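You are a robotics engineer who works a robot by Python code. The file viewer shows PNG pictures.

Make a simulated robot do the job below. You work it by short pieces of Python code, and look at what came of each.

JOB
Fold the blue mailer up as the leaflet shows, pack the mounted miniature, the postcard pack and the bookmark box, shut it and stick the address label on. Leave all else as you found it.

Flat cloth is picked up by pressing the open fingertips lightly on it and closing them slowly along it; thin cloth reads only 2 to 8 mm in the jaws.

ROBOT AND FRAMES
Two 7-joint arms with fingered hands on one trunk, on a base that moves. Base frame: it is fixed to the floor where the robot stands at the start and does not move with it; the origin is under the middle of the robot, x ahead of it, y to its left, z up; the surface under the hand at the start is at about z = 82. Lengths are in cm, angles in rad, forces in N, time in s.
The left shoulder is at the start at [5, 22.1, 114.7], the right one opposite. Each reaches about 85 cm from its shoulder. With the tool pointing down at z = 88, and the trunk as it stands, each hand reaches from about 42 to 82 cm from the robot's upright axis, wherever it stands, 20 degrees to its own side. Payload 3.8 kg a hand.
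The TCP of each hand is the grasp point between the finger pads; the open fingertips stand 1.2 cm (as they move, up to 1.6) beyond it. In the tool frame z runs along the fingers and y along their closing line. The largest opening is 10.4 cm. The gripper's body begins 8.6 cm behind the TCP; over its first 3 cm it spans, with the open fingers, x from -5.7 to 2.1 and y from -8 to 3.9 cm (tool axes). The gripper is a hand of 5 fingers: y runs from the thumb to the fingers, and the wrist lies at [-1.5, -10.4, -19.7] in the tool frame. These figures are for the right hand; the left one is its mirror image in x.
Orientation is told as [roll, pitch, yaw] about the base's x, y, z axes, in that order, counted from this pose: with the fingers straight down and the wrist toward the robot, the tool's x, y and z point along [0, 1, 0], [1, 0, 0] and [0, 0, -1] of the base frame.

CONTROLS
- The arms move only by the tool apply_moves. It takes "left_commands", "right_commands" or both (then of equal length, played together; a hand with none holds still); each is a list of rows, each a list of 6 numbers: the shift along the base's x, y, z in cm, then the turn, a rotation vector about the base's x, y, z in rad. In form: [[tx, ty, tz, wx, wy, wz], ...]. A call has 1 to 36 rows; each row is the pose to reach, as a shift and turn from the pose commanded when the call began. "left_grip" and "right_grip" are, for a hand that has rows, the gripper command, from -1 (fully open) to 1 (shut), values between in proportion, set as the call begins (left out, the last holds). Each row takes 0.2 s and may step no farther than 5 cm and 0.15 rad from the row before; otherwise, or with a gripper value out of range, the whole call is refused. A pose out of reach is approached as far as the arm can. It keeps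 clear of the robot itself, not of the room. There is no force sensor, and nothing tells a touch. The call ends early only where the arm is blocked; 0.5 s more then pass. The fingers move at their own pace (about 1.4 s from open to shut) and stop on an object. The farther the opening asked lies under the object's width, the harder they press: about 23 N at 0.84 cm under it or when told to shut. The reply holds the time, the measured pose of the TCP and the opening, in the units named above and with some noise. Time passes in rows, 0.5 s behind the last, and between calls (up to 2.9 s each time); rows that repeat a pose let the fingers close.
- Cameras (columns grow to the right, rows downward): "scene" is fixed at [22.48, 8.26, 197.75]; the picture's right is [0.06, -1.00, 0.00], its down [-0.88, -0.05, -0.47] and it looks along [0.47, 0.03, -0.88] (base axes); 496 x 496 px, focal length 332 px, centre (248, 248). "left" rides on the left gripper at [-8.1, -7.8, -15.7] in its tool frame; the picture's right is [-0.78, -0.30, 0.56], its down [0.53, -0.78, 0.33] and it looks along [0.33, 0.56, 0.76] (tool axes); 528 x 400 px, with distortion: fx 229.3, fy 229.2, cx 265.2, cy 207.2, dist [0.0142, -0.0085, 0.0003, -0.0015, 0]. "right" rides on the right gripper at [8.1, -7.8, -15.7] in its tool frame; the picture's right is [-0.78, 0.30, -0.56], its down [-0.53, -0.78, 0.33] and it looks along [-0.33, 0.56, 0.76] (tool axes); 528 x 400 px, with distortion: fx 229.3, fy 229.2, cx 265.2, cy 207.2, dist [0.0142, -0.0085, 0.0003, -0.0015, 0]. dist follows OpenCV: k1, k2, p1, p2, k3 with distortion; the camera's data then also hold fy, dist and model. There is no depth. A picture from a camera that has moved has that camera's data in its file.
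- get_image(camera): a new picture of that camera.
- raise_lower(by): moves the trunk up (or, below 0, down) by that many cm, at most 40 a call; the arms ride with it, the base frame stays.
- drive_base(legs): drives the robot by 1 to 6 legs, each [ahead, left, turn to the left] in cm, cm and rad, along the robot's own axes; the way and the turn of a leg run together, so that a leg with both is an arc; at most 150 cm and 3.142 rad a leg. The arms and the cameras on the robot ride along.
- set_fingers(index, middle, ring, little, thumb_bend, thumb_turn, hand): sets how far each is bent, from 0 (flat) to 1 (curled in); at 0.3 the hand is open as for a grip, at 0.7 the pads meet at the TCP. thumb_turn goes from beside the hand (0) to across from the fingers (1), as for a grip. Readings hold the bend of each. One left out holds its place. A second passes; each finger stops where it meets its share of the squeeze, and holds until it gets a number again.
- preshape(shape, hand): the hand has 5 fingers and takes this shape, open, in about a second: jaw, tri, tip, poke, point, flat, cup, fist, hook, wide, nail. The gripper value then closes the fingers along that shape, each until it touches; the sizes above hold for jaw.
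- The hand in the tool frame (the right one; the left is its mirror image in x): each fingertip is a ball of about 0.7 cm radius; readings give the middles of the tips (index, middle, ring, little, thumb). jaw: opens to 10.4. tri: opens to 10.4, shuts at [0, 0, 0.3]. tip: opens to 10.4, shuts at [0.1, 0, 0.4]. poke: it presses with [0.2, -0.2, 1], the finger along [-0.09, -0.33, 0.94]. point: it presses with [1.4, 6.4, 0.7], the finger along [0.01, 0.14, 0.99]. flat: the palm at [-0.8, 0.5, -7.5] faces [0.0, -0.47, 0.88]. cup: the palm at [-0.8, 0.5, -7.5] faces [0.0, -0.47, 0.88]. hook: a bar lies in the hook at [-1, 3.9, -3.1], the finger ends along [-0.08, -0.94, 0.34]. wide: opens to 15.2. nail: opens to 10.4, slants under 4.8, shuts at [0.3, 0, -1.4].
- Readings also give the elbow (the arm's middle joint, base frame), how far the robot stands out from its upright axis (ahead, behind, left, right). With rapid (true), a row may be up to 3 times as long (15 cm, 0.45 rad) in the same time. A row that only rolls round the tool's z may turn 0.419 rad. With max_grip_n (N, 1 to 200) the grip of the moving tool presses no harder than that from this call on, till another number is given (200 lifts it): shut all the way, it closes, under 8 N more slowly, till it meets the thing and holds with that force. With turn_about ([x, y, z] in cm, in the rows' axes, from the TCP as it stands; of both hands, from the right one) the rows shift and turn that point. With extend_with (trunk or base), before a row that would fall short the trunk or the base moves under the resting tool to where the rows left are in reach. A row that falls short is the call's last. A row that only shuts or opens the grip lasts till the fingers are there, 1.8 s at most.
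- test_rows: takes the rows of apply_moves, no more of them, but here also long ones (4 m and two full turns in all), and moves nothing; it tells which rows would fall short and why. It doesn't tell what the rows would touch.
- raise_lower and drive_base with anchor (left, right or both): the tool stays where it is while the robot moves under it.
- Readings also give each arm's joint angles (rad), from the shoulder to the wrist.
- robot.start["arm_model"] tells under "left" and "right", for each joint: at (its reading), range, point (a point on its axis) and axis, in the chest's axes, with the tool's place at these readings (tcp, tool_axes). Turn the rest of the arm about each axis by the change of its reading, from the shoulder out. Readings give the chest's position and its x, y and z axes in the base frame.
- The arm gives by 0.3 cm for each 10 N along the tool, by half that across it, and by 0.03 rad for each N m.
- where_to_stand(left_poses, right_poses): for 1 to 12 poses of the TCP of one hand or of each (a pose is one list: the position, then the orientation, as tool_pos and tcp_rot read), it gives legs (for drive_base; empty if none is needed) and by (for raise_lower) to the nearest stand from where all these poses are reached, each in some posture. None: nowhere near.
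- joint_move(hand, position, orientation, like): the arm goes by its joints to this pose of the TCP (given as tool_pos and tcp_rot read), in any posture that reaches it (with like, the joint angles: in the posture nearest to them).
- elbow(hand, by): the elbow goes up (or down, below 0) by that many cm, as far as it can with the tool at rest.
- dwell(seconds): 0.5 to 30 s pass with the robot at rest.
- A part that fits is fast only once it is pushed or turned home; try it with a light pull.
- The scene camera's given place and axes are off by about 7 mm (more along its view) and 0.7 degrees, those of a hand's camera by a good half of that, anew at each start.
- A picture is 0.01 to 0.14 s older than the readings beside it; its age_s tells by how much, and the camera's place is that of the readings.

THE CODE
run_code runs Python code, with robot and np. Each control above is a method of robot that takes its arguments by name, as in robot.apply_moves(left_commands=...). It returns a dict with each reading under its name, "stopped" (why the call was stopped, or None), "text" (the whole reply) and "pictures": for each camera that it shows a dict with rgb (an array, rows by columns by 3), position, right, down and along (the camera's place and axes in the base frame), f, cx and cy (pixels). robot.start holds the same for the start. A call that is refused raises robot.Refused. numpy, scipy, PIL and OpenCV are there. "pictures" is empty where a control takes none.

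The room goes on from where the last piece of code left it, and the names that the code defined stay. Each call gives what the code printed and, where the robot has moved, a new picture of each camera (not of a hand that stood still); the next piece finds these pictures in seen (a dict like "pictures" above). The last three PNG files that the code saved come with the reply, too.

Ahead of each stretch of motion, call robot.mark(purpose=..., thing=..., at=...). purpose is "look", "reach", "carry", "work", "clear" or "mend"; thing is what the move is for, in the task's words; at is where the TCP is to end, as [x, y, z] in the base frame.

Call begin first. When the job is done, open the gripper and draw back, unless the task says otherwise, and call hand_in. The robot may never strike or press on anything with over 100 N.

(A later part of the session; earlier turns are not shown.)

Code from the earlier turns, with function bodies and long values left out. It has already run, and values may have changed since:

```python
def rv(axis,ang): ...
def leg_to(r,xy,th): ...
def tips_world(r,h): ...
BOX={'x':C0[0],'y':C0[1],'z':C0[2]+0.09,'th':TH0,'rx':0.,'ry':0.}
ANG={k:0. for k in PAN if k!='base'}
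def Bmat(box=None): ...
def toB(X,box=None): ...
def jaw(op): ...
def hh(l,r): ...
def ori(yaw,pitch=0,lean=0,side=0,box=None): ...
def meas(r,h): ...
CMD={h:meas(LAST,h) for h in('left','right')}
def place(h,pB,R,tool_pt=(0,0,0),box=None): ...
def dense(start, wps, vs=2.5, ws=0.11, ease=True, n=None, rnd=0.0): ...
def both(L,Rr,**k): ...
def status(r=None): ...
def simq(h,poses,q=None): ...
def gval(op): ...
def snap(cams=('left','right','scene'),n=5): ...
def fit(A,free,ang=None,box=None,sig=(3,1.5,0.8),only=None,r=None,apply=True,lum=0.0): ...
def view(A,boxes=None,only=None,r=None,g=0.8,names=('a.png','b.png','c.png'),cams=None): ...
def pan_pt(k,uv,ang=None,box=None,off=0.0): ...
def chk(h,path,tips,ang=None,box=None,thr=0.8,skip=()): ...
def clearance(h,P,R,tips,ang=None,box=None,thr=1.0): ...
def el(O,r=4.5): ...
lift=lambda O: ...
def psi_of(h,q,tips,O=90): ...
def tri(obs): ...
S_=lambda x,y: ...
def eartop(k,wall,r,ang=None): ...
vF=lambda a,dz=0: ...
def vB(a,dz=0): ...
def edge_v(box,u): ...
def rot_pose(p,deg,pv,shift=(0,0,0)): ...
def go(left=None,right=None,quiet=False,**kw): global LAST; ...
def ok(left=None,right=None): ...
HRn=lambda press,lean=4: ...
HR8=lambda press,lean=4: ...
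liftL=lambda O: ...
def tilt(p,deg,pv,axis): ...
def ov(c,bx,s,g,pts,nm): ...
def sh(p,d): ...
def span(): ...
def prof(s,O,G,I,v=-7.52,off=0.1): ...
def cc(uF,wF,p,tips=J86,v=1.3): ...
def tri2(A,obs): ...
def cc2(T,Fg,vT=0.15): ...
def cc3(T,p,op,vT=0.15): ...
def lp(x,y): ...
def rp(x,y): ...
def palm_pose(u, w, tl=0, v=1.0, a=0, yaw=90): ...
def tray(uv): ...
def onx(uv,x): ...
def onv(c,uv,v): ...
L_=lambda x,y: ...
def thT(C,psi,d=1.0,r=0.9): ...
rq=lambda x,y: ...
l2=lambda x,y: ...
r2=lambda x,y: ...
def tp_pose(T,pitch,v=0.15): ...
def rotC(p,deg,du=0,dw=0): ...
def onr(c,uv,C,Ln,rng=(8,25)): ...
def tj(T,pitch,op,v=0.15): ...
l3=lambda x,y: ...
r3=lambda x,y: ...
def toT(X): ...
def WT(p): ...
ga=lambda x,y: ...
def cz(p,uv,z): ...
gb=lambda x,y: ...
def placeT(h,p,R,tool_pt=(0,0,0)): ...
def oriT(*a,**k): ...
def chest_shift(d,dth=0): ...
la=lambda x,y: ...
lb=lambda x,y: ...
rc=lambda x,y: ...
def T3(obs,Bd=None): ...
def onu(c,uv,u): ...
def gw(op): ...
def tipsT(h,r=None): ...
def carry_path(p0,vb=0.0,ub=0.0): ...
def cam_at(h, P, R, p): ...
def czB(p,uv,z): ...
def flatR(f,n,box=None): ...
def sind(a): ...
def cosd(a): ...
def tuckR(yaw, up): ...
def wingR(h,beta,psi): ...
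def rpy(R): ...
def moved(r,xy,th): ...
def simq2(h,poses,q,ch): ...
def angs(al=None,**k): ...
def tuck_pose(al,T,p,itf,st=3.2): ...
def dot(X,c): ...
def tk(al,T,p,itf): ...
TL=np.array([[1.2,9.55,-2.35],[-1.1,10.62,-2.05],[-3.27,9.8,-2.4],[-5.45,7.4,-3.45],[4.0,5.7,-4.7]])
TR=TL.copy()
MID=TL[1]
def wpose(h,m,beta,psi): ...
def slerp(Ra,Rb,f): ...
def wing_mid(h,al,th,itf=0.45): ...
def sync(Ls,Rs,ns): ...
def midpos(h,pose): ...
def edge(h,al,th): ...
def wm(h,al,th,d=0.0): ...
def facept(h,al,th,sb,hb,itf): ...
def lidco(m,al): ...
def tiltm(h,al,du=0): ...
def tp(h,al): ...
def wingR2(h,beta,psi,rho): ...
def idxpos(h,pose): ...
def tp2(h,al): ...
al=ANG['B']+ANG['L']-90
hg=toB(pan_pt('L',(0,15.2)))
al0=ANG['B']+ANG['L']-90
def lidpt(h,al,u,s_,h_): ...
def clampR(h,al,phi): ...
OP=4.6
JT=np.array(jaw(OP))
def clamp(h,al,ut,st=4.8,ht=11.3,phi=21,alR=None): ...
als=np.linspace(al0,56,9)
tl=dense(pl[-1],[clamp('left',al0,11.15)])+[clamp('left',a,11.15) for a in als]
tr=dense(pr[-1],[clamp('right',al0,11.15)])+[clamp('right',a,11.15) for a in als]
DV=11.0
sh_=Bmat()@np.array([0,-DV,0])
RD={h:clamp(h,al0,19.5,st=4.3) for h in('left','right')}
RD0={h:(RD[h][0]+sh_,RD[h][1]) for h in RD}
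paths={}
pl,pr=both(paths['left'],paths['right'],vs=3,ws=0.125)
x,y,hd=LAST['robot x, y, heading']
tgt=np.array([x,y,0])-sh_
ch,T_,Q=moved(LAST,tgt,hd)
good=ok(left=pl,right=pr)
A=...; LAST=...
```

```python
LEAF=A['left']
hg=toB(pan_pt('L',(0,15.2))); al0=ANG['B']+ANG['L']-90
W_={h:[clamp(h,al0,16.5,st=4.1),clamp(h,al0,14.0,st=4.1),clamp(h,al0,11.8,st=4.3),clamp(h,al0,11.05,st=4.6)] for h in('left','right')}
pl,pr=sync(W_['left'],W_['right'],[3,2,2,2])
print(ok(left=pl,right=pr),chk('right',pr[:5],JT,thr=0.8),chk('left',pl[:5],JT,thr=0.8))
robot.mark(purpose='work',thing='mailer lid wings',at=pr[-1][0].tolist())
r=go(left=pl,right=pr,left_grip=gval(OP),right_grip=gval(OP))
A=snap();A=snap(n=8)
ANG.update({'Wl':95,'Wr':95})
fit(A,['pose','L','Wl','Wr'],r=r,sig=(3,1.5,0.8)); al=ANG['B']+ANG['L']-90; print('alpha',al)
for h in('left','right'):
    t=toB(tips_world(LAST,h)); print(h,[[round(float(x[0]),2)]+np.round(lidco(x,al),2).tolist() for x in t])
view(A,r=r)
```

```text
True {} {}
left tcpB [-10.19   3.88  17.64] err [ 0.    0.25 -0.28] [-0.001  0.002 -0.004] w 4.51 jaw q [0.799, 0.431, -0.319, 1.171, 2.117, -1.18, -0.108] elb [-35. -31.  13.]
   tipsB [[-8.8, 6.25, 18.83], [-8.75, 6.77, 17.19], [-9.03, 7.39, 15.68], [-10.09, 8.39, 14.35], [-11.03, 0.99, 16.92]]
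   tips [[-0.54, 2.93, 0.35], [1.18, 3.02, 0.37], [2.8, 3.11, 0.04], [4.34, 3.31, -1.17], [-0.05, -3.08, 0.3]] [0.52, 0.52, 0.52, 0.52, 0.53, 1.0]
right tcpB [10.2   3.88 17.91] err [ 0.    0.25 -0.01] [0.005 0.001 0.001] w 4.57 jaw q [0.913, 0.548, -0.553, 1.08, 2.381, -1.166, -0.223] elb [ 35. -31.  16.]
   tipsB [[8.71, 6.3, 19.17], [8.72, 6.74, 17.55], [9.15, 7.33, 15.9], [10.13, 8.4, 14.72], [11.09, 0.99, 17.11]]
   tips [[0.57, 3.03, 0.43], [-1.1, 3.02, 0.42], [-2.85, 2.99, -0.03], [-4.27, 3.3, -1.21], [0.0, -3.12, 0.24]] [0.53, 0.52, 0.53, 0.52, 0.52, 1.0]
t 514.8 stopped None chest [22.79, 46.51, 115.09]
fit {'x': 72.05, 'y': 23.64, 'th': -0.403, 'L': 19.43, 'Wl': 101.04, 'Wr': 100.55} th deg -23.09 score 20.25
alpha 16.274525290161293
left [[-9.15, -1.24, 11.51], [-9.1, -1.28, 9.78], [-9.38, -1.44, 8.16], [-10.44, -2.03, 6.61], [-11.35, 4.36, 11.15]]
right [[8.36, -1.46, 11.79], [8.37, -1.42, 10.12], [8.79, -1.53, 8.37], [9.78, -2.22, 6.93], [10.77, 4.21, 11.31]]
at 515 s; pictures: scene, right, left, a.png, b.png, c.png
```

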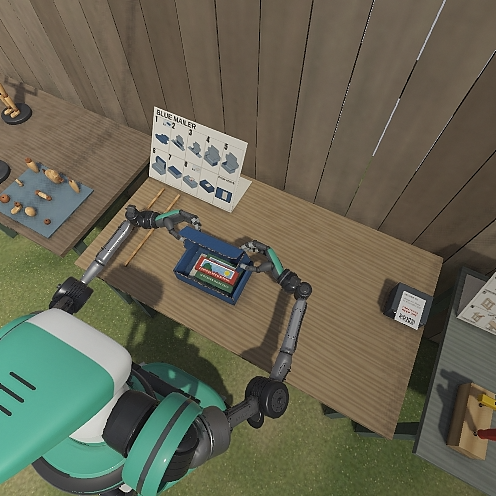

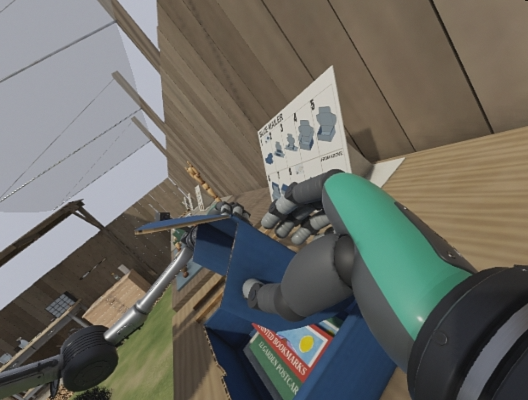

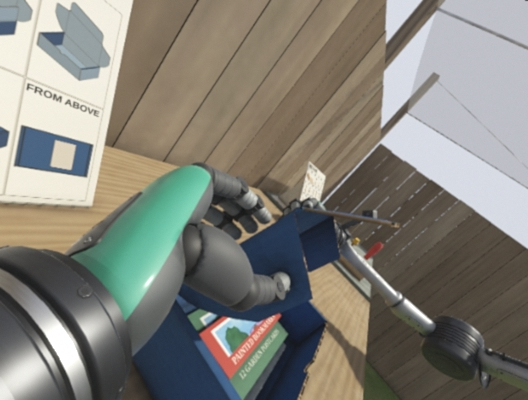

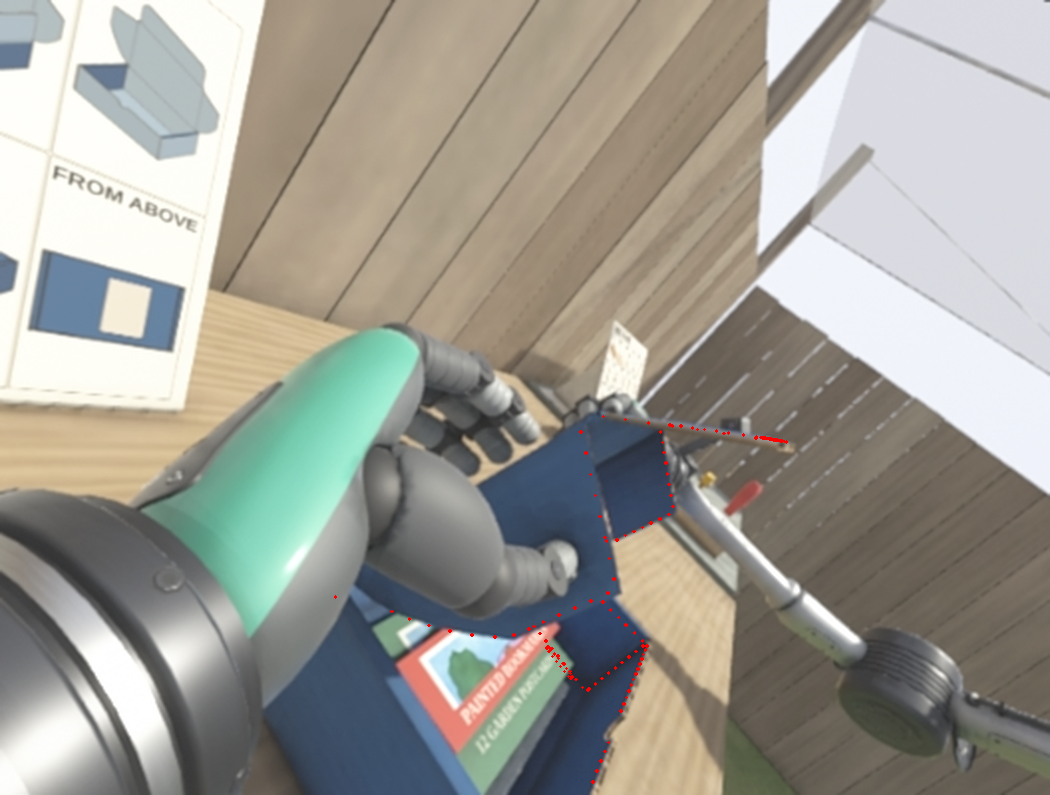

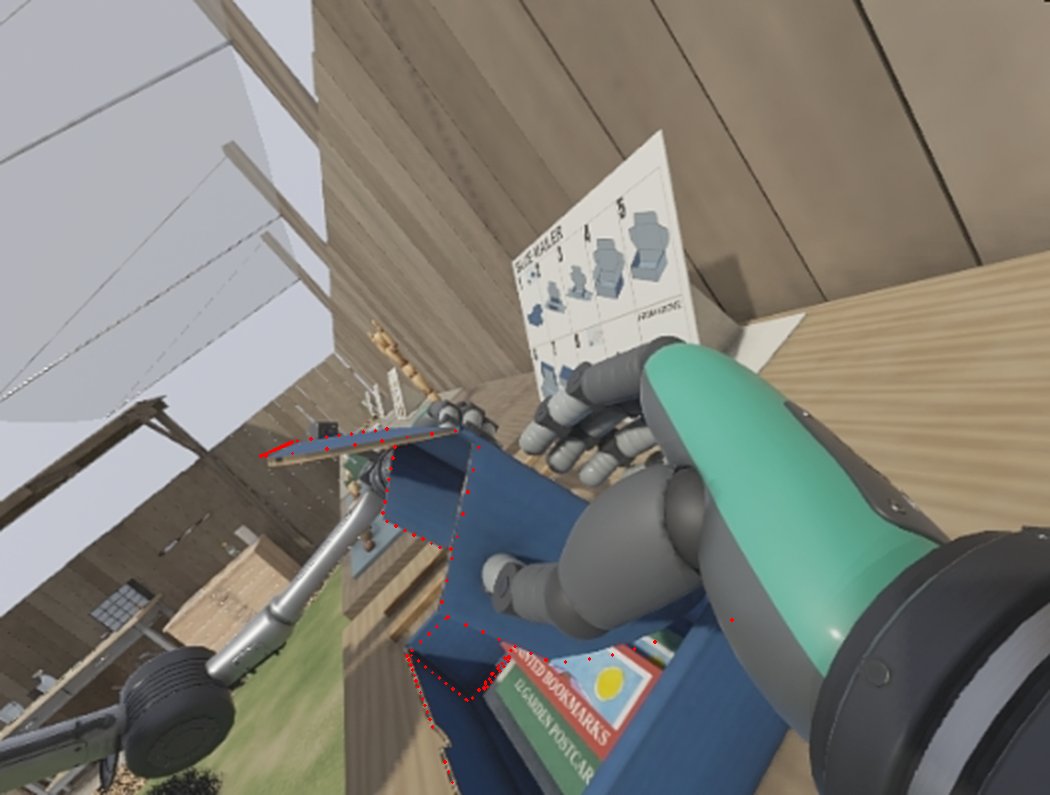

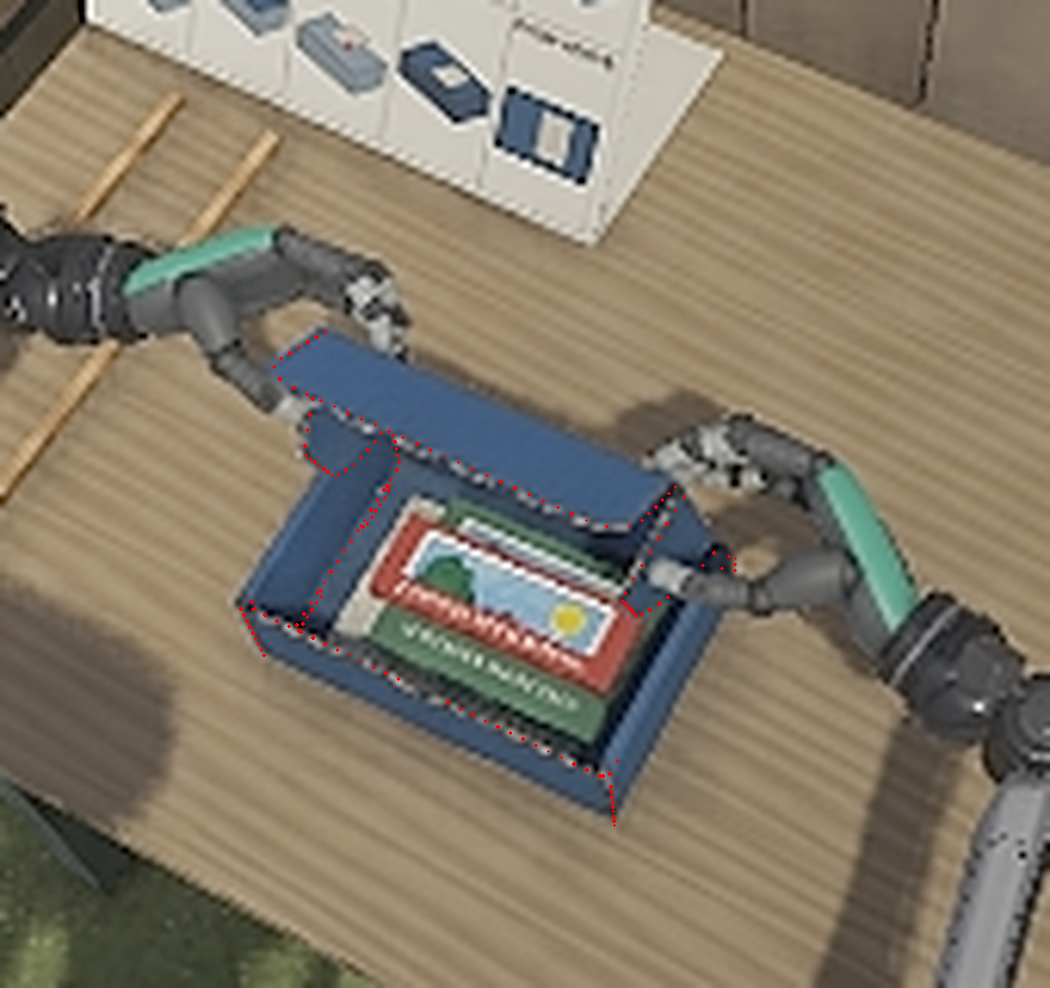

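```python
HG=pan_pt('L',(0,15.2)); UAX=Bmat()[:,0]
def about(pose,deg,piv=None,ax=None):
    Q=rv(UAX if ax is None else ax,np.radians(deg)); piv=HG if piv is None else piv
    return piv+Q@(pose[0]-piv),Q@pose[1]
ds=[2.5,7,12,17,22,27,32,36.5,40,42]
pl=[about(CMD['left'],d) for d in ds]; pr=[about(CMD['right'],d) for d in ds]
print(ok(left=pl,right=pr),chk('right',pr[-1:],JT,ang=angs(56),thr=1.2),chk('left',pl[-1:],JT,ang=angs(56),thr=1.2))
robot.mark(purpose='work',thing='mailer lid',at=pr[-1][0].tolist())
r=go(left=pl,right=pr)
A=snap();A=snap(n=8)
ANG.update(angs(56))
fit(A,['pose','L'],r=r,sig=(4,2,1))
fit(A,['pose','B','L','T'],r=r,sig=(1.5,0.8)); al=ANG['B']+ANG['L']-90; print('alpha',al)
hg=toB(pan_pt('L',(0,15.2)))
for h in('left','right'):
    t=toB(tips_world(LAST,h)); print(h,[[round(float(x[0]),2)]+np.round(lidco(x,al),2).tolist() for x in t])
view(A,r=r)
```

```text
True {('L', 'index'): (-0.06, 0), ('L', 'middle'): (-0.03, 0), ('L', 'ring'): (0.24, 0), ('L', 'little'): (0.82, 0), ('Wr', 'index'): (1.11, 0), ('Wr', 'little'): (1.04, 0), ('Wr', 'thumb'): (-0.16, 0)} {('L', 'index'): (-0.14, 0), ('L', 'middle'): (-0.11, 0), ('L', 'ring'): (0.16, 0), ('L', 'little'): (0.72, 0), ('Wl', 'index'): (0.68, 0), ('Wl', 'middle'): (1.06, 0), ('Wl', 'ring'): (0.98, 0), ('Wl', 'little'): (0.73, 0), ('Wl', 'thumb'): (0.53, 0), ('Gl', 'thumb'): (1.2, 0), ('Il', 'thumb'): (1.2, 0)}
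left tcpB [-10.62  -2.21  12.01] err [-0.09  0.11 -0.09] [-0.001 -0.003  0.005] w 4.68 jaw q [0.586, 0.342, -0.157, 1.243, 2.173, -1.351, -0.944] elb [-33. -36.   9.]
   tipsB [[-9.27, -1.23, 14.5], [-9.22, 0.25, 13.63], [-9.51, 1.72, 12.91], [-10.57, 3.34, 12.59], [-11.45, -3.84, 9.28]]
   tips [[-0.54, 2.93, 0.35], [1.18, 3.02, 0.37], [2.8, 3.11, 0.04], [4.34, 3.31, -1.17], [0.12, -3.26, 0.33]] [0.52, 0.52, 0.52, 0.52, 0.51, 1.0]
right tcpB [ 9.87 -2.3  12.11] err [ 0.01 -0.06 -0.06] [-0.001  0.007  0.002] w 4.66 jaw q [0.672, 0.487, -0.367, 1.169, 2.407, -1.328, -1.033] elb [ 33. -35.  11.]
   tipsB [[8.39, -1.33, 14.67], [8.39, 0.06, 13.75], [8.81, 1.61, 12.91], [9.79, 3.19, 12.73], [10.72, -3.84, 9.51]]
   tips [[0.57, 3.03, 0.43], [-1.1, 3.02, 0.42], [-2.85, 2.99, -0.03], [-4.27, 3.3, -1.21], [-0.12, -3.12, 0.28]] [0.52, 0.53, 0.53, 0.52, 0.52, 1.0]
t 517.3 stopped None chest [22.77, 46.51, 115.13]
fit {'x': 72.09, 'y': 24.15, 'th': -0.411, 'L': 59.5} th deg -23.56 score 17.1
fit {'x': 72.23, 'y': 23.93, 'th': -0.4, 'B': 90.58, 'L': 54.8, 'T': 40.52} th deg -22.9 score 17.77
alpha 55.38329368672473
left [[-8.93, -0.73, 11.35], [-8.88, -0.85, 9.64], [-9.16, -1.1, 8.02], [-10.22, -1.76, 6.5], [-11.13, 5.04, 10.53]]
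right [[8.72, -0.77, 11.58], [8.73, -0.82, 9.91], [9.15, -1.0, 8.16], [10.14, -1.75, 6.76], [11.05, 4.9, 10.72]]
at 517 s; pictures: scene, right, left, a.png, b.png, c.png
```

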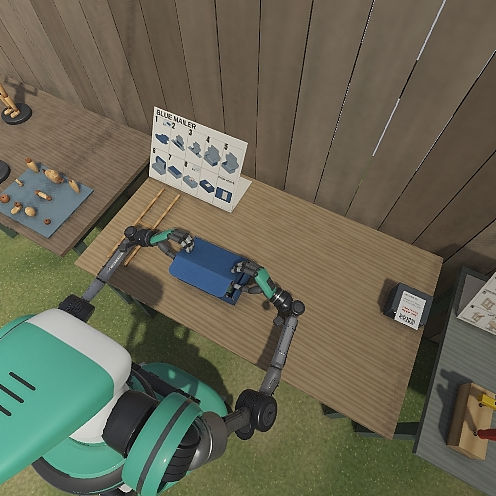

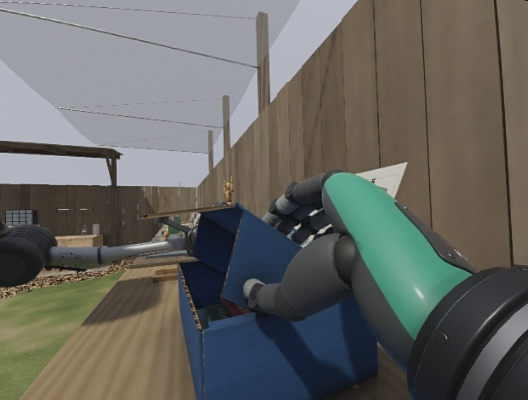

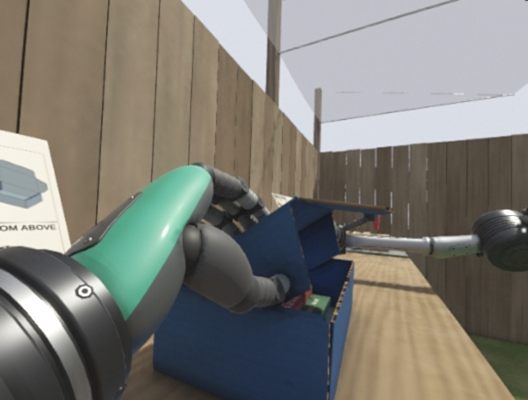

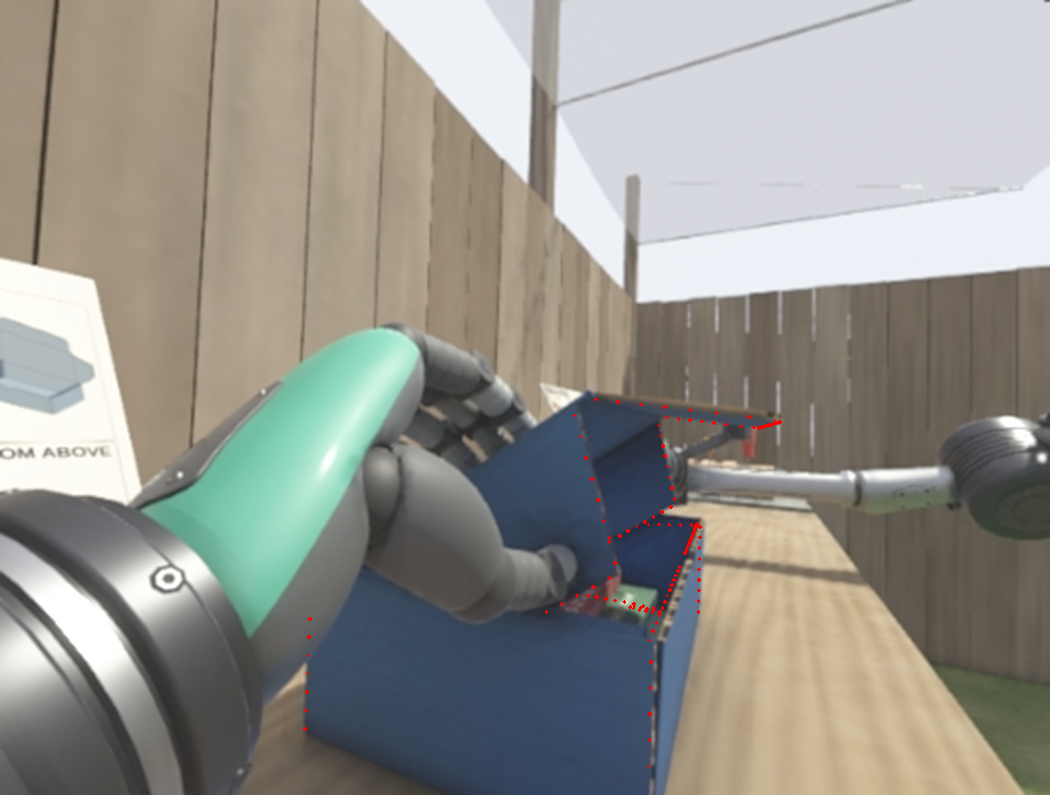

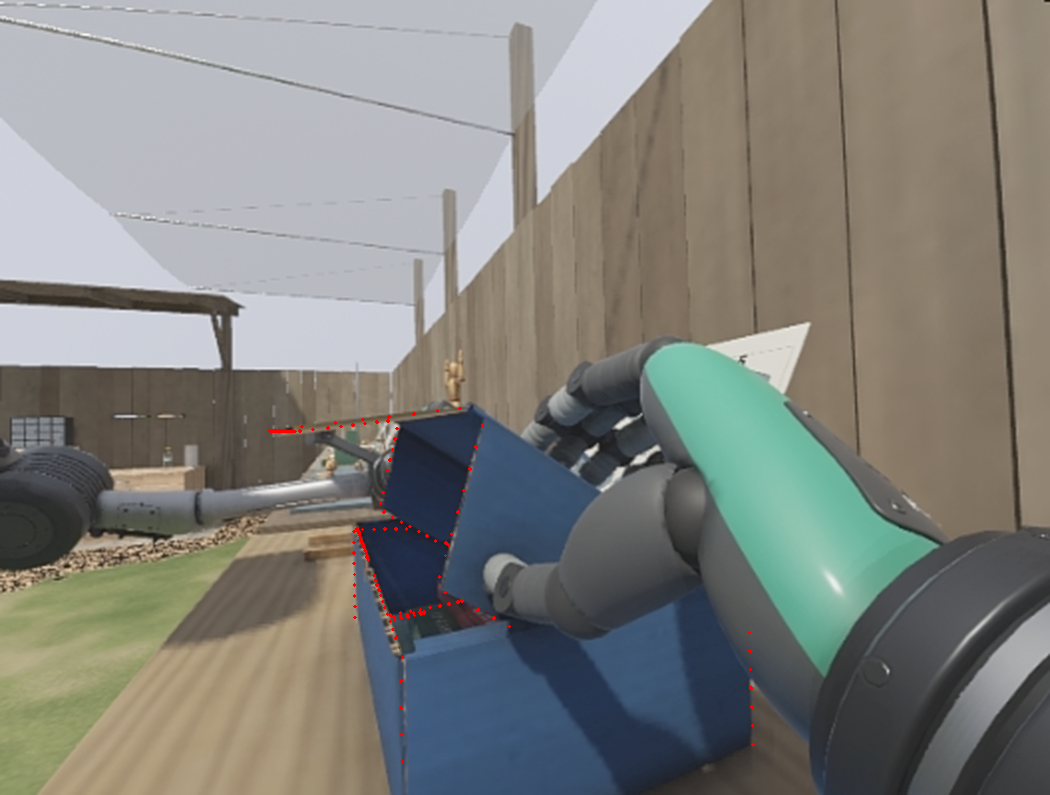

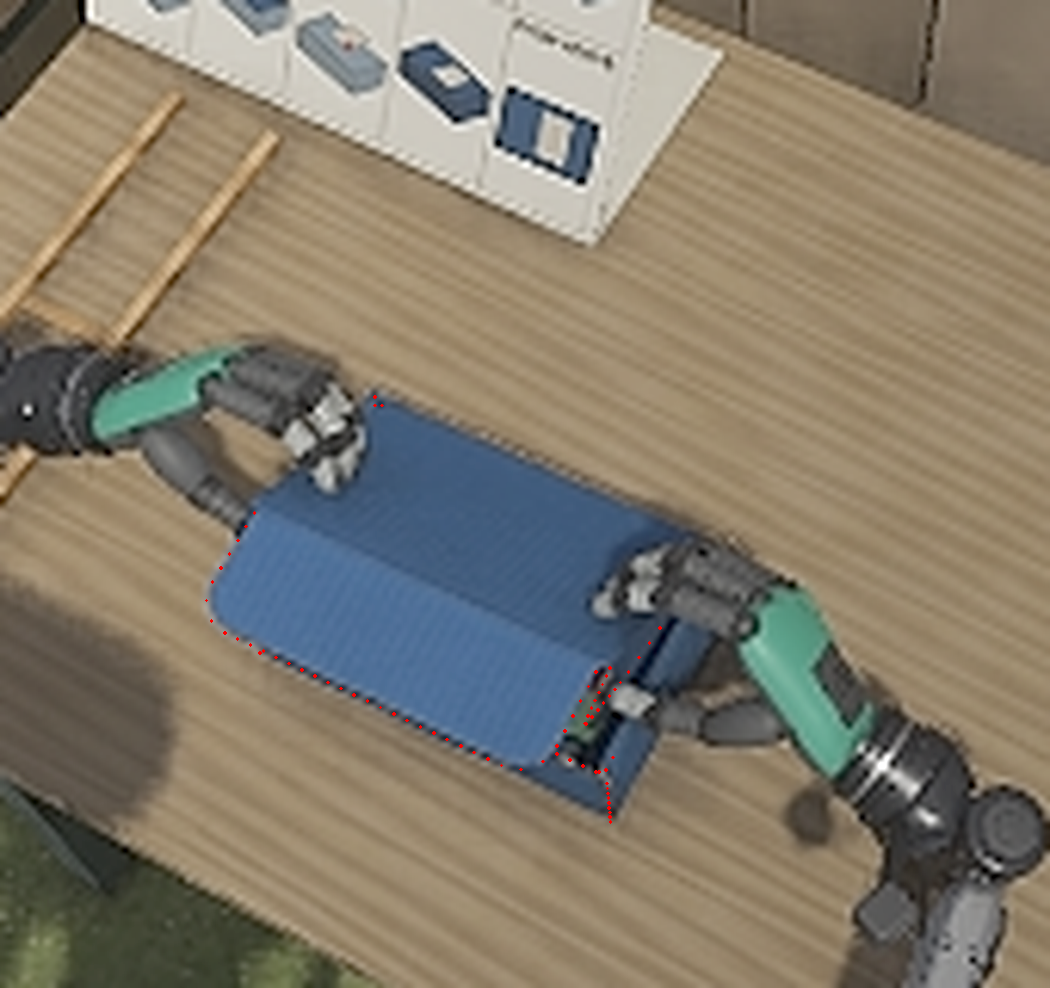

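```python
hg=toB(pan_pt('L',(0,15.2))); print(hg)
OP2=5.75; J2=np.array(jaw(OP2)); print(J2.round(2).tolist())
UP=-2.5
def tuckpose(g,T,a,itf,gap,u=None):
    u=UP if u is None else u
    e1=np.array([-cosd(g),sind(g)]); n1=np.array([sind(g),cosd(g)]); C=hg[1:]+15.2*e1
    e2=np.array([-cosd(g-T),sind(g-T)]); n2=np.array([sind(g-T),cosd(g-T)])
    th=C+a*e2+(0.8-itf)*n2; dy=J2[1][1]-J2[4][1]; dz=J2[1][2]-J2[4][2]
    from scipy.optimize import brentq
    f=lambda p:(th+dy*np.array([cosd(p),sind(p)])+dz*np.array([sind(p),-cosd(p)])-C)@n1-(0.8+gap)
    p=brentq(f,-40,50); ft=th+dy*np.array([cosd(p),sind(p)])
    return place('right',(u,*th),ori(0,p),J2[4]),round(p,1),round(float((C-ft)@e1),2),th.round(2),(C+7.02*e2).round(2)
g0=90-(ANG['B']+ANG['L']-90)
keysC=[(g0,40.5,5.4,-1.2,1.3),(g0,41,5.4,0,0.1),(34.2,52,5.3,0.2,0.2),(33.7,64,5.15,0.3,0.2),(33,76,5.0,0.35,0.15),(32,88,4.9,0.35,0.0),(31,100,4.8,0.35,-0.15),(30,110,4.7,0.35,-0.25),(26,110,4.7,0.35,-0.25),(22.5,110,4.7,0.35,-0.25)]
TC=[]
for k in keysC:
    o=tuckpose(*k); TC.append(o[0]); print(k,o[1:],chk('right',[o[0]],J2,ang=angs(90-k[0],T=k[1],Wl=89,Wr=89),thr=0.5))
def backR(phi,kap,lean=0):
    z=np.array([cosd(phi),-sind(phi),0]); y=np.array([sind(phi),cosd(phi),0]); M=np.array([np.cross(y,z),y,z]).T
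    return Bmat()@rv([0,1,0],np.radians(kap))@M
JO=np.array(jaw(10.4))
BS=place('left',(-8.3,8.62,6.0),backR(31,28),JO[0])
print(toB(BS[0]+(JO*[-1,1,1])@BS[1].T).round(2).tolist(),chk('left',[BS],JO,thr=1.2))
# step 1
ipl=CMD['left'][0]+CMD['left'][1]@(JT[1]*[-1,1,1]); hax=Bmat()@np.array([0,-sind(56),cosd(56)])
L1=about(CMD['left'],-12,ipl,hax); print(toB(L1[0]+(JT*[-1,1,1])@L1[1].T).round(2).tolist())
Rc_=CMD['right'][1]; th0=toB(CMD['right'][0]+Rc_@JT[4]); print(th0)
R1=[(CMD['right'][0]+Bmat()@np.array([1.3,0.05,0.1]),Rc_,1.0),place('right',(15,-5,13.5),slerp(Rc_,TC[0][1],0.25),JT[4]),place('right',(12.5,-8,18.5),slerp(Rc_,TC[0][1],0.6),JT[4]),place('right',(3,-10,19.5),slerp(Rc_,TC[0][1],0.92),JT[4]),TC[0]+(2,),TC[1]+(1,)]
pr=dense(CMD['right'],R1,vs=3,ws=0.125); pl=dense(CMD['left'],[L1],n=3,ease=False); pl+=[pl[-1]]*(len(pr)-3)
print(len(pr),ok(left=pl,right=pr),chk('right',pr[1:-1],J2,ang=angs(Wl=89,Wr=89),thr=0.8),hh((*L1,JT),(*TC[1],J2)),hh((*BS,JO),(*TC[-1],J2)))
q,e=simq('right',pr); print(q,e,simq('right',TC[1:],q),simq('left',dense(L1,[BS])))
```

```text
[-0.     7.674  7.45 ]
[[0.63, 3.54, 0.34], [-1.1, 3.56, 0.41], [-2.76, 3.65, -0.02], [-4.27, 3.61, -1.58], [0.01, -3.62, 0.24]]
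(np.float64(34.61670631327527), 40.5, 5.4, -1.2, 1.3) (1.4, 0.4, array([-10.41,  17.52]), array([-11.82,  15.36])) {}
(np.float64(34.61670631327527), 41, 5.4, 0, 0.1) (-1.0, 1.38, array([-10.29,  16.28]), array([-11.81,  15.3 ])) {('L', 'index'): (0.16, 0), ('L', 'middle'): (0.12, 0), ('T', 'thumb'): (0.02, 0)}
(34.2, 52, 5.3, 0.2, 0.2) (9.2, 1.48, array([-10.13,  14.94]), array([-11.58,  13.85])) {('L', 'index'): (0.25, 0), ('L', 'middle'): (0.22, 0), ('T', 'thumb'): (-0.18, 0)}
(33.7, 64, 5.15, 0.3, 0.2) (16.5, 1.89, array([-9.67, 13.72]), array([-11.03,  12.34])) {('L', 'index'): (0.25, 0), ('L', 'middle'): (0.22, 0), ('T', 'thumb'): (-0.28, 0)}
(33, 76, 5.0, 0.35, 0.15) (20.8, 2.6, array([-9.04, 12.65]), array([-10.21,  10.94])) {('L', 'index'): (0.19, 0), ('L', 'middle'): (0.17, 0), ('L', 'ring'): (0.49, 0), ('T', 'thumb'): (-0.33, 0)}
(32, 88, 4.9, 0.35, 0.0) (21.6, 3.64, array([-8.33, 11.69]), array([-9.14,  9.68])) {('L', 'index'): (0.04, 0), ('L', 'middle'): (0.02, 0), ('L', 'ring'): (0.35, 0), ('T', 'thumb'): (-0.33, 0)}
(31, 100, 4.8, 0.35, -0.15) (19.8, 4.93, array([-7.5 , 10.96]), array([-7.87,  8.72])) {('L', 'index'): (-0.11, 0), ('L', 'middle'): (-0.13, 0), ('L', 'ring'): (0.21, 0), ('T', 'thumb'): (-0.33, 0)}
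(30, 110, 4.7, 0.35, -0.25) (16.8, 6.1, array([-6.75, 10.5 ]), array([-6.71,  8.14])) {('L', 'index'): (-0.2, 0), ('L', 'middle'): (-0.23, 0), ('L', 'ring'): (0.13, 0), ('T', 'thumb'): (-0.33, 0)}
(26, 110, 4.7, 0.35, -0.25) (20.8, 6.1, array([-6.93,  9.49]), array([-6.72,  7.13])) {('L', 'index'): (-0.2, 0), ('L', 'middle'): (-0.23, 0), ('L', 'ring'): (0.13, 0), ('T', 'thumb'): (-0.33, 0)}
(22.5, 110, 4.7, 0.35, -0.25) (24.3, 6.1, array([-7.02,  8.59]), array([-6.68,  6.25])) {('F', 'thumb'): (0.44, 0), ('L', 'index'): (-0.2, 0), ('L', 'middle'): (-0.23, 0), ('L', 'ring'): (0.13, 0), ('T', 'thumb'): (-0.33, 0)}
[[-8.3, 8.62, 6.0], [-9.02, 8.59, 4.39], [-10.12, 8.89, 3.05], [-12.34, 9.65, 2.51], [-14.01, -1.38, 8.31]] {('B', 'index'): (0.15, 0), ('B', 'middle'): (0.11, 0), ('B', 'ring'): (0.39, 0), ('L', 'index'): (0.35, 0), ('EBl', 'index'): (0.59, 0), ('EBl', 'ring'): (1.04, 0), ('Wl', 'index'): (0.56, 0), ('Ol', 'index'): (0.47, 0), ('Ol', 'ring'): (1.11, 0), ('Ol', 'little'): (1.04, 0), ('Gl', 'index'): (0.63, 0), ('Il', 'index'): (0.65, 0)}
[[-8.81, -1.42, 14.67], [-8.75, 0.02, 13.72], [-9.05, 1.57, 13.08], [-10.28, 3.29, 12.94], [-12.16, -3.61, 10.13]]
[11.054 -3.943  9.699]
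20 True {('L', 'index'): (0.53, 17), ('L', 'middle'): (0.49, 17), ('Wr', 'thumb'): (0.63, 0), ('T', 'thumb'): (0.36, 17)} (4.7, 'index', 'index') (10.0, 'thumb', 'index')
[ 1.34  0.35 -1.1   1.92  0.69 -1.83  1.21] 0.0 (array([ 1.24,  0.46, -1.4 ,  2.05,  0.1 , -1.58,  1.41]), np.float64(0.0)) (array([ 1.01,  0.46, -0.58,  0.93,  1.78, -1.36,  0.1 ]), np.float64(0.0))
at 517 s; pictures: scene
```

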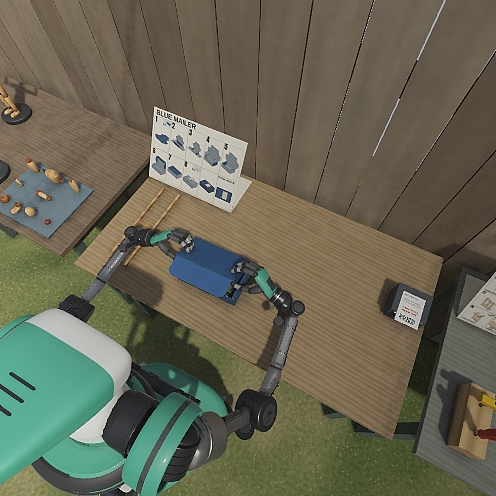

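```python
robot.mark(purpose='reach',thing='mailer tuck flap',at=TC[1][0].tolist())
r=go(left=pl,right=pr,right_grip=gval(OP2))
A=snap();A=snap(n=8)
ANG.update({'Wl':89,'Wr':89})
fit(A,['pose','B','L','T'],r=r,sig=(2,1.2,0.8)); al=ANG['B']+ANG['L']-90; print('gamma',90-al)
print(clearance('right',*meas(r,'right'),np.array(r['right_fingertips']),thr=0.8))
view(A,r=r)
```

```text
left tcpB [-10.66  -2.03  12.12] err [ 0.06  0.11 -0.28] [-0.001 -0.002  0.009] w 4.61 jaw q [0.723, 0.398, -0.246, 1.182, 2.091, -1.445, -0.873] elb [-34. -33.  11.]
   tipsB [[-8.79, -1.23, 14.32], [-8.67, 0.04, 13.5], [-8.95, 1.74, 12.77], [-9.87, 3.48, 12.62], [-12.05, -3.53, 9.82]]
   tips [[-0.54, 2.93, 0.35], [0.98, 3.0, 0.45], [2.8, 3.11, 0.04], [4.34, 3.31, -1.17], [-0.01, -3.06, 0.3]] [0.53, 0.52, 0.52, 0.52, 0.52, 1.0]
right tcpB [-2.62 -6.4  16.17] err [-0.14  0.27 -0.3 ] [-0.    -0.002  0.001] w 5.8 jaw q [1.403, 0.37, -1.161, 1.913, 0.744, -1.785, 1.241] elb [ 29. -24.  25.]
   tipsB [[-3.22, -2.83, 15.67], [-1.62, -2.86, 15.8], [0.16, -2.83, 16.02], [1.67, -2.54, 17.3], [-2.65, -10.14, 15.95]]
   tips [[0.59, 3.57, 0.43], [-1.01, 3.54, 0.31], [-2.79, 3.57, 0.09], [-4.3, 3.83, -1.19], [0.03, -3.74, 0.28]] [0.48, 0.48, 0.48, 0.48, 0.48, 1.0]
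t 521.8 stopped None chest [22.78, 46.53, 115.08]
fit {'x': 71.82, 'y': 23.82, 'th': -0.399, 'B': 88.4, 'L': 56.28, 'T': 41.74} th deg -22.86 score 14.88
gamma 35.3229305753014
{('L', 'index'): -0.11, ('L', 'middle'): -0.03, ('L', 'ring'): 0.17, ('T', 'thumb'): -0.46}
at 522 s; pictures: scene, right, left, a.png, b.png, c.png
```

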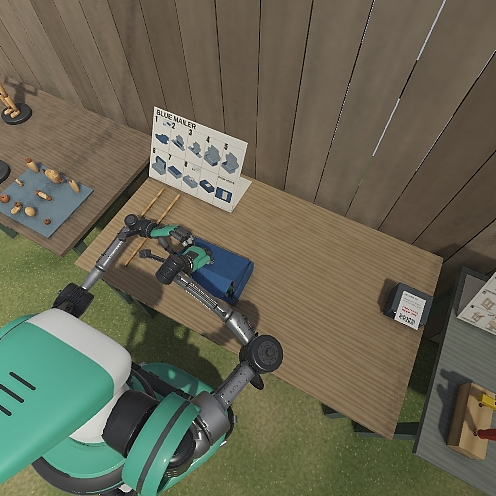

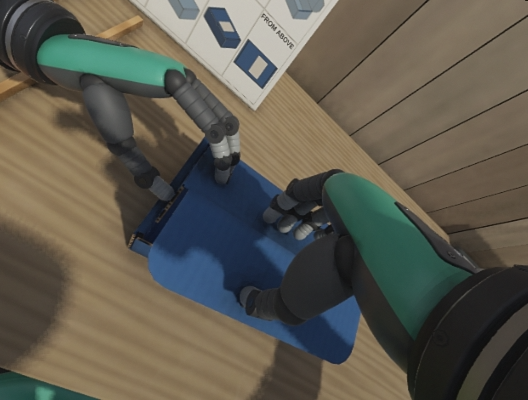

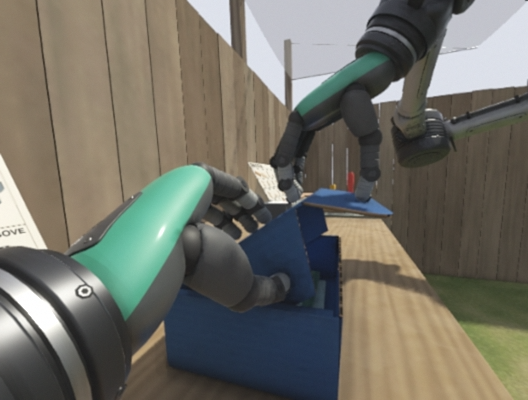

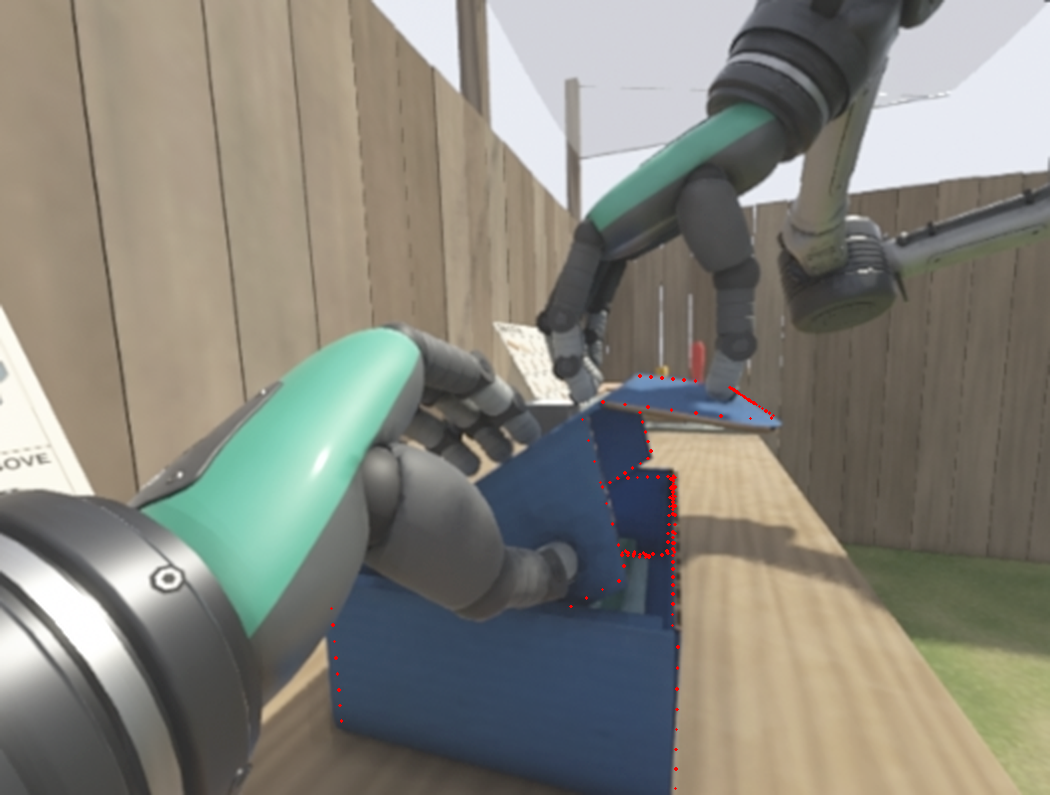

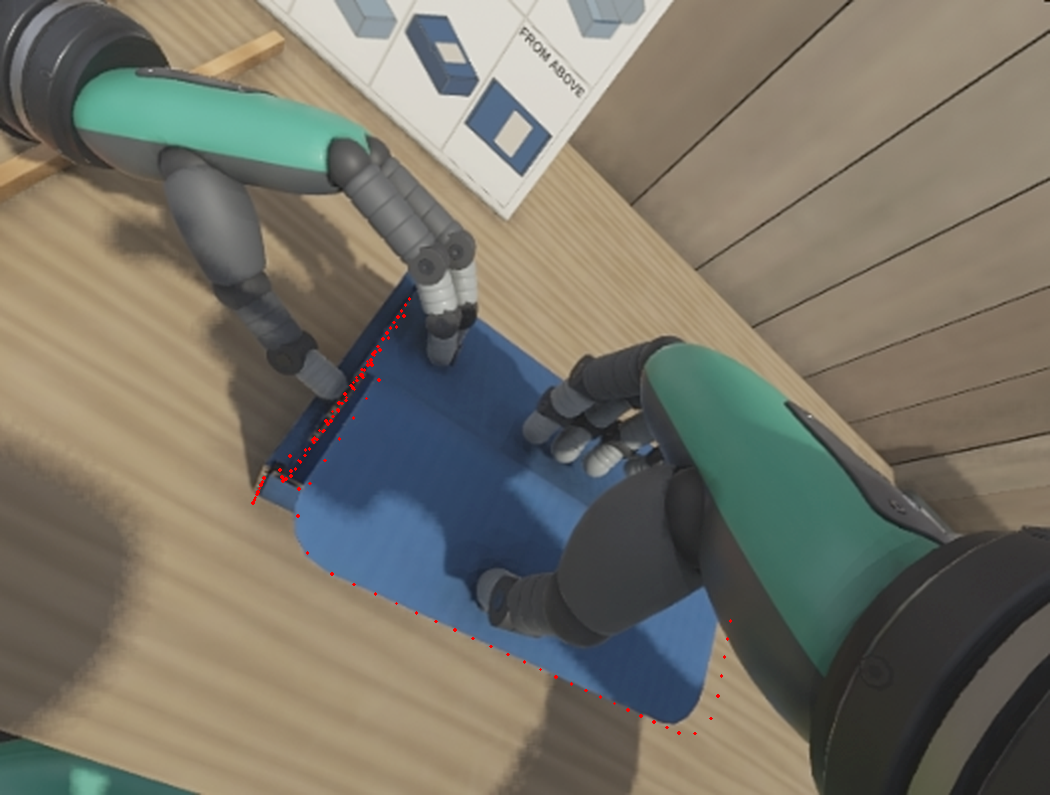

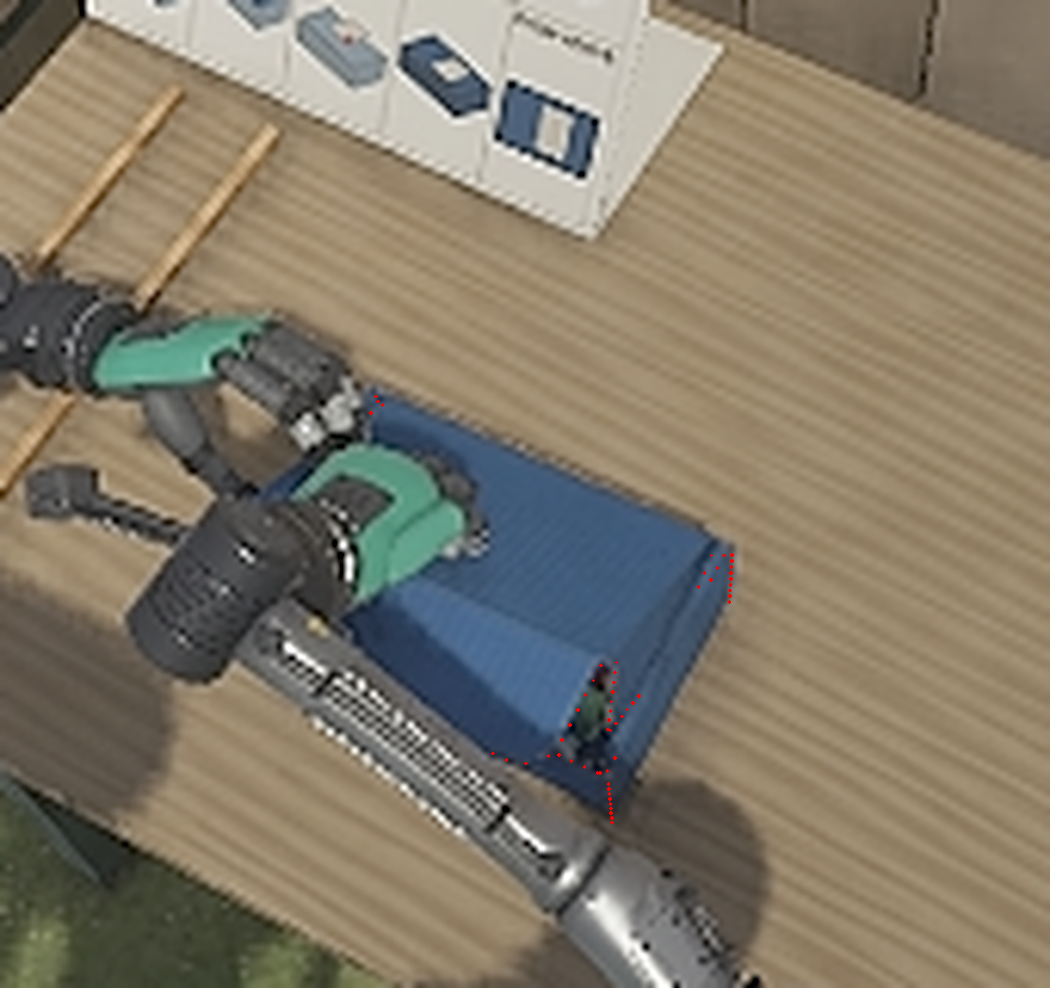

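```python
Bm=Bmat()
BS2=(BS[0]+Bm@np.array([0,-0.12,0.1]),BS[1])
Rc_=CMD['left'][1]; i0=toB(CMD['left'][0]+Rc_@(JO[0]*[-1,1,1])); print(i0)
Lp=[(CMD['left'][0]+Bm@np.array([-0.8,0.8,1.2]),Rc_,1.2),place('left',(-10,7,15),slerp(Rc_,BS[1],0.5),JO[0]),place('left',(-9.2,11,9.5),slerp(Rc_,BS[1],0.93),JO[0]),(BS2[0]+Bm@np.array([-0.2,1.5,0.3]),BS[1],2),BS2+(0.8,)]
pl=dense(CMD['left'],Lp,vs=3,ws=0.125)
ops=lambda i:np.array(jaw(min(10.4,4.6+1.5*(i+1.3))))
print(len(pl),ok(left=pl),chk('left',pl,ops,thr=0.6),min(hh((a[0],a[1],JO),(*CMD['right'],J2)) for a in pl))
```

```text
[-7.574  0.213 16.738]
15 True {('B', 'index'): (0.14, 14), ('B', 'middle'): (0.16, 14), ('L', 'index'): (0.27, 14), ('B', 'ring'): (0.5, 14), ('EBl', 'index'): (0.51, 14), ('Wl', 'index'): (0.49, 14)} (3.7, 'index', 'index')
at 522 s; pictures: scene
```

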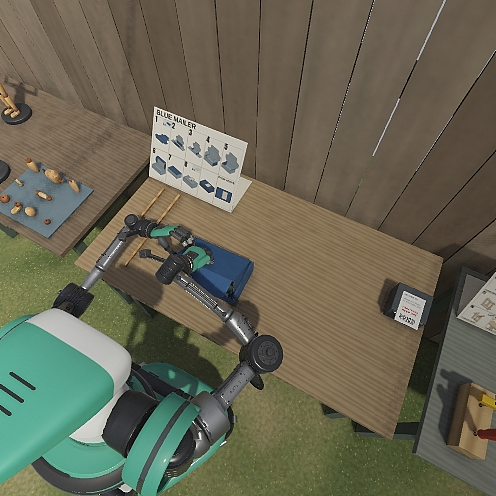

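```python
robot.mark(purpose='reach',thing='mailer back wall',at=BS2[0].tolist())
r=go(left=pl,left_grip=-1)
A=snap();A=snap(n=8)
fit(A,['pose','B','L','T'],r=r,sig=(2,1.2,0.8)); al=ANG['B']+ANG['L']-90; print('gamma',90-al)
print(clearance('left',*meas(r,'left'),np.array(r['left_fingertips'])*[-1,1,1],thr=0.8),clearance('right',*meas(r,'right'),np.array(r['right_fingertips']),thr=0.8))
view(A,r=r)
```

```text
left tcpB [-11.77   4.11   6.77] err [-0.02  0.11 -0.28] [-0.001  0.004  0.004] w 10.21 jaw q [1.007, 0.464, -0.588, 0.941, 1.785, -1.347, 0.108] elb [-35. -28.  17.]
   tipsB [[-8.51, 9.0, 5.74], [-9.35, 8.93, 4.16], [-10.39, 9.15, 2.81], [-12.59, 9.92, 2.34], [-14.28, -1.09, 8.19]]
   tips [[-0.65, 5.92, 0.37], [1.14, 5.86, 0.41], [2.82, 5.92, 0.06], [4.27, 5.7, -1.81], [-0.05, -5.94, 0.19]] [0.3, 0.3, 0.3, 0.3, 0.33, 0.97]
right tcpB [-2.87 -6.05 16.16] err [-0.11  0.28 -0.31] [-0.    -0.001  0.001] w 5.71 jaw q [1.403, 0.37, -1.161, 1.913, 0.742, -1.785, 1.241] elb [ 29. -23.  25.]
   tipsB [[-3.45, -2.49, 15.67], [-1.85, -2.51, 15.79], [-0.07, -2.48, 16.01], [1.43, -2.2, 17.29], [-2.82, -9.7, 16.05]]
   tips [[0.59, 3.57, 0.43], [-1.01, 3.54, 0.31], [-2.79, 3.57, 0.09], [-4.3, 3.83, -1.19], [-0.05, -3.65, 0.17]] [0.48, 0.48, 0.48, 0.48, 0.5, 1.0]
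t 525.4 stopped None chest [22.79, 46.52, 115.05]
fit {'x': 71.82, 'y': 23.9, 'th': -0.392, 'B': 88.96, 'L': 54.73, 'T': 46.9} th deg -22.46 score 11.06
gamma 36.319297112347044
{('B', 'index'): 0.46, ('B', 'middle'): 0.42, ('B', 'ring'): 0.67, ('L', 'index'): 0.64, ('EBl', 'index'): 0.75} {('L', 'index'): -0.27, ('L', 'middle'): -0.2, ('L', 'ring'): -0.0, ('T', 'thumb'): -0.21}
at 525 s; pictures: scene, left, a.png, b.png, c.png
```

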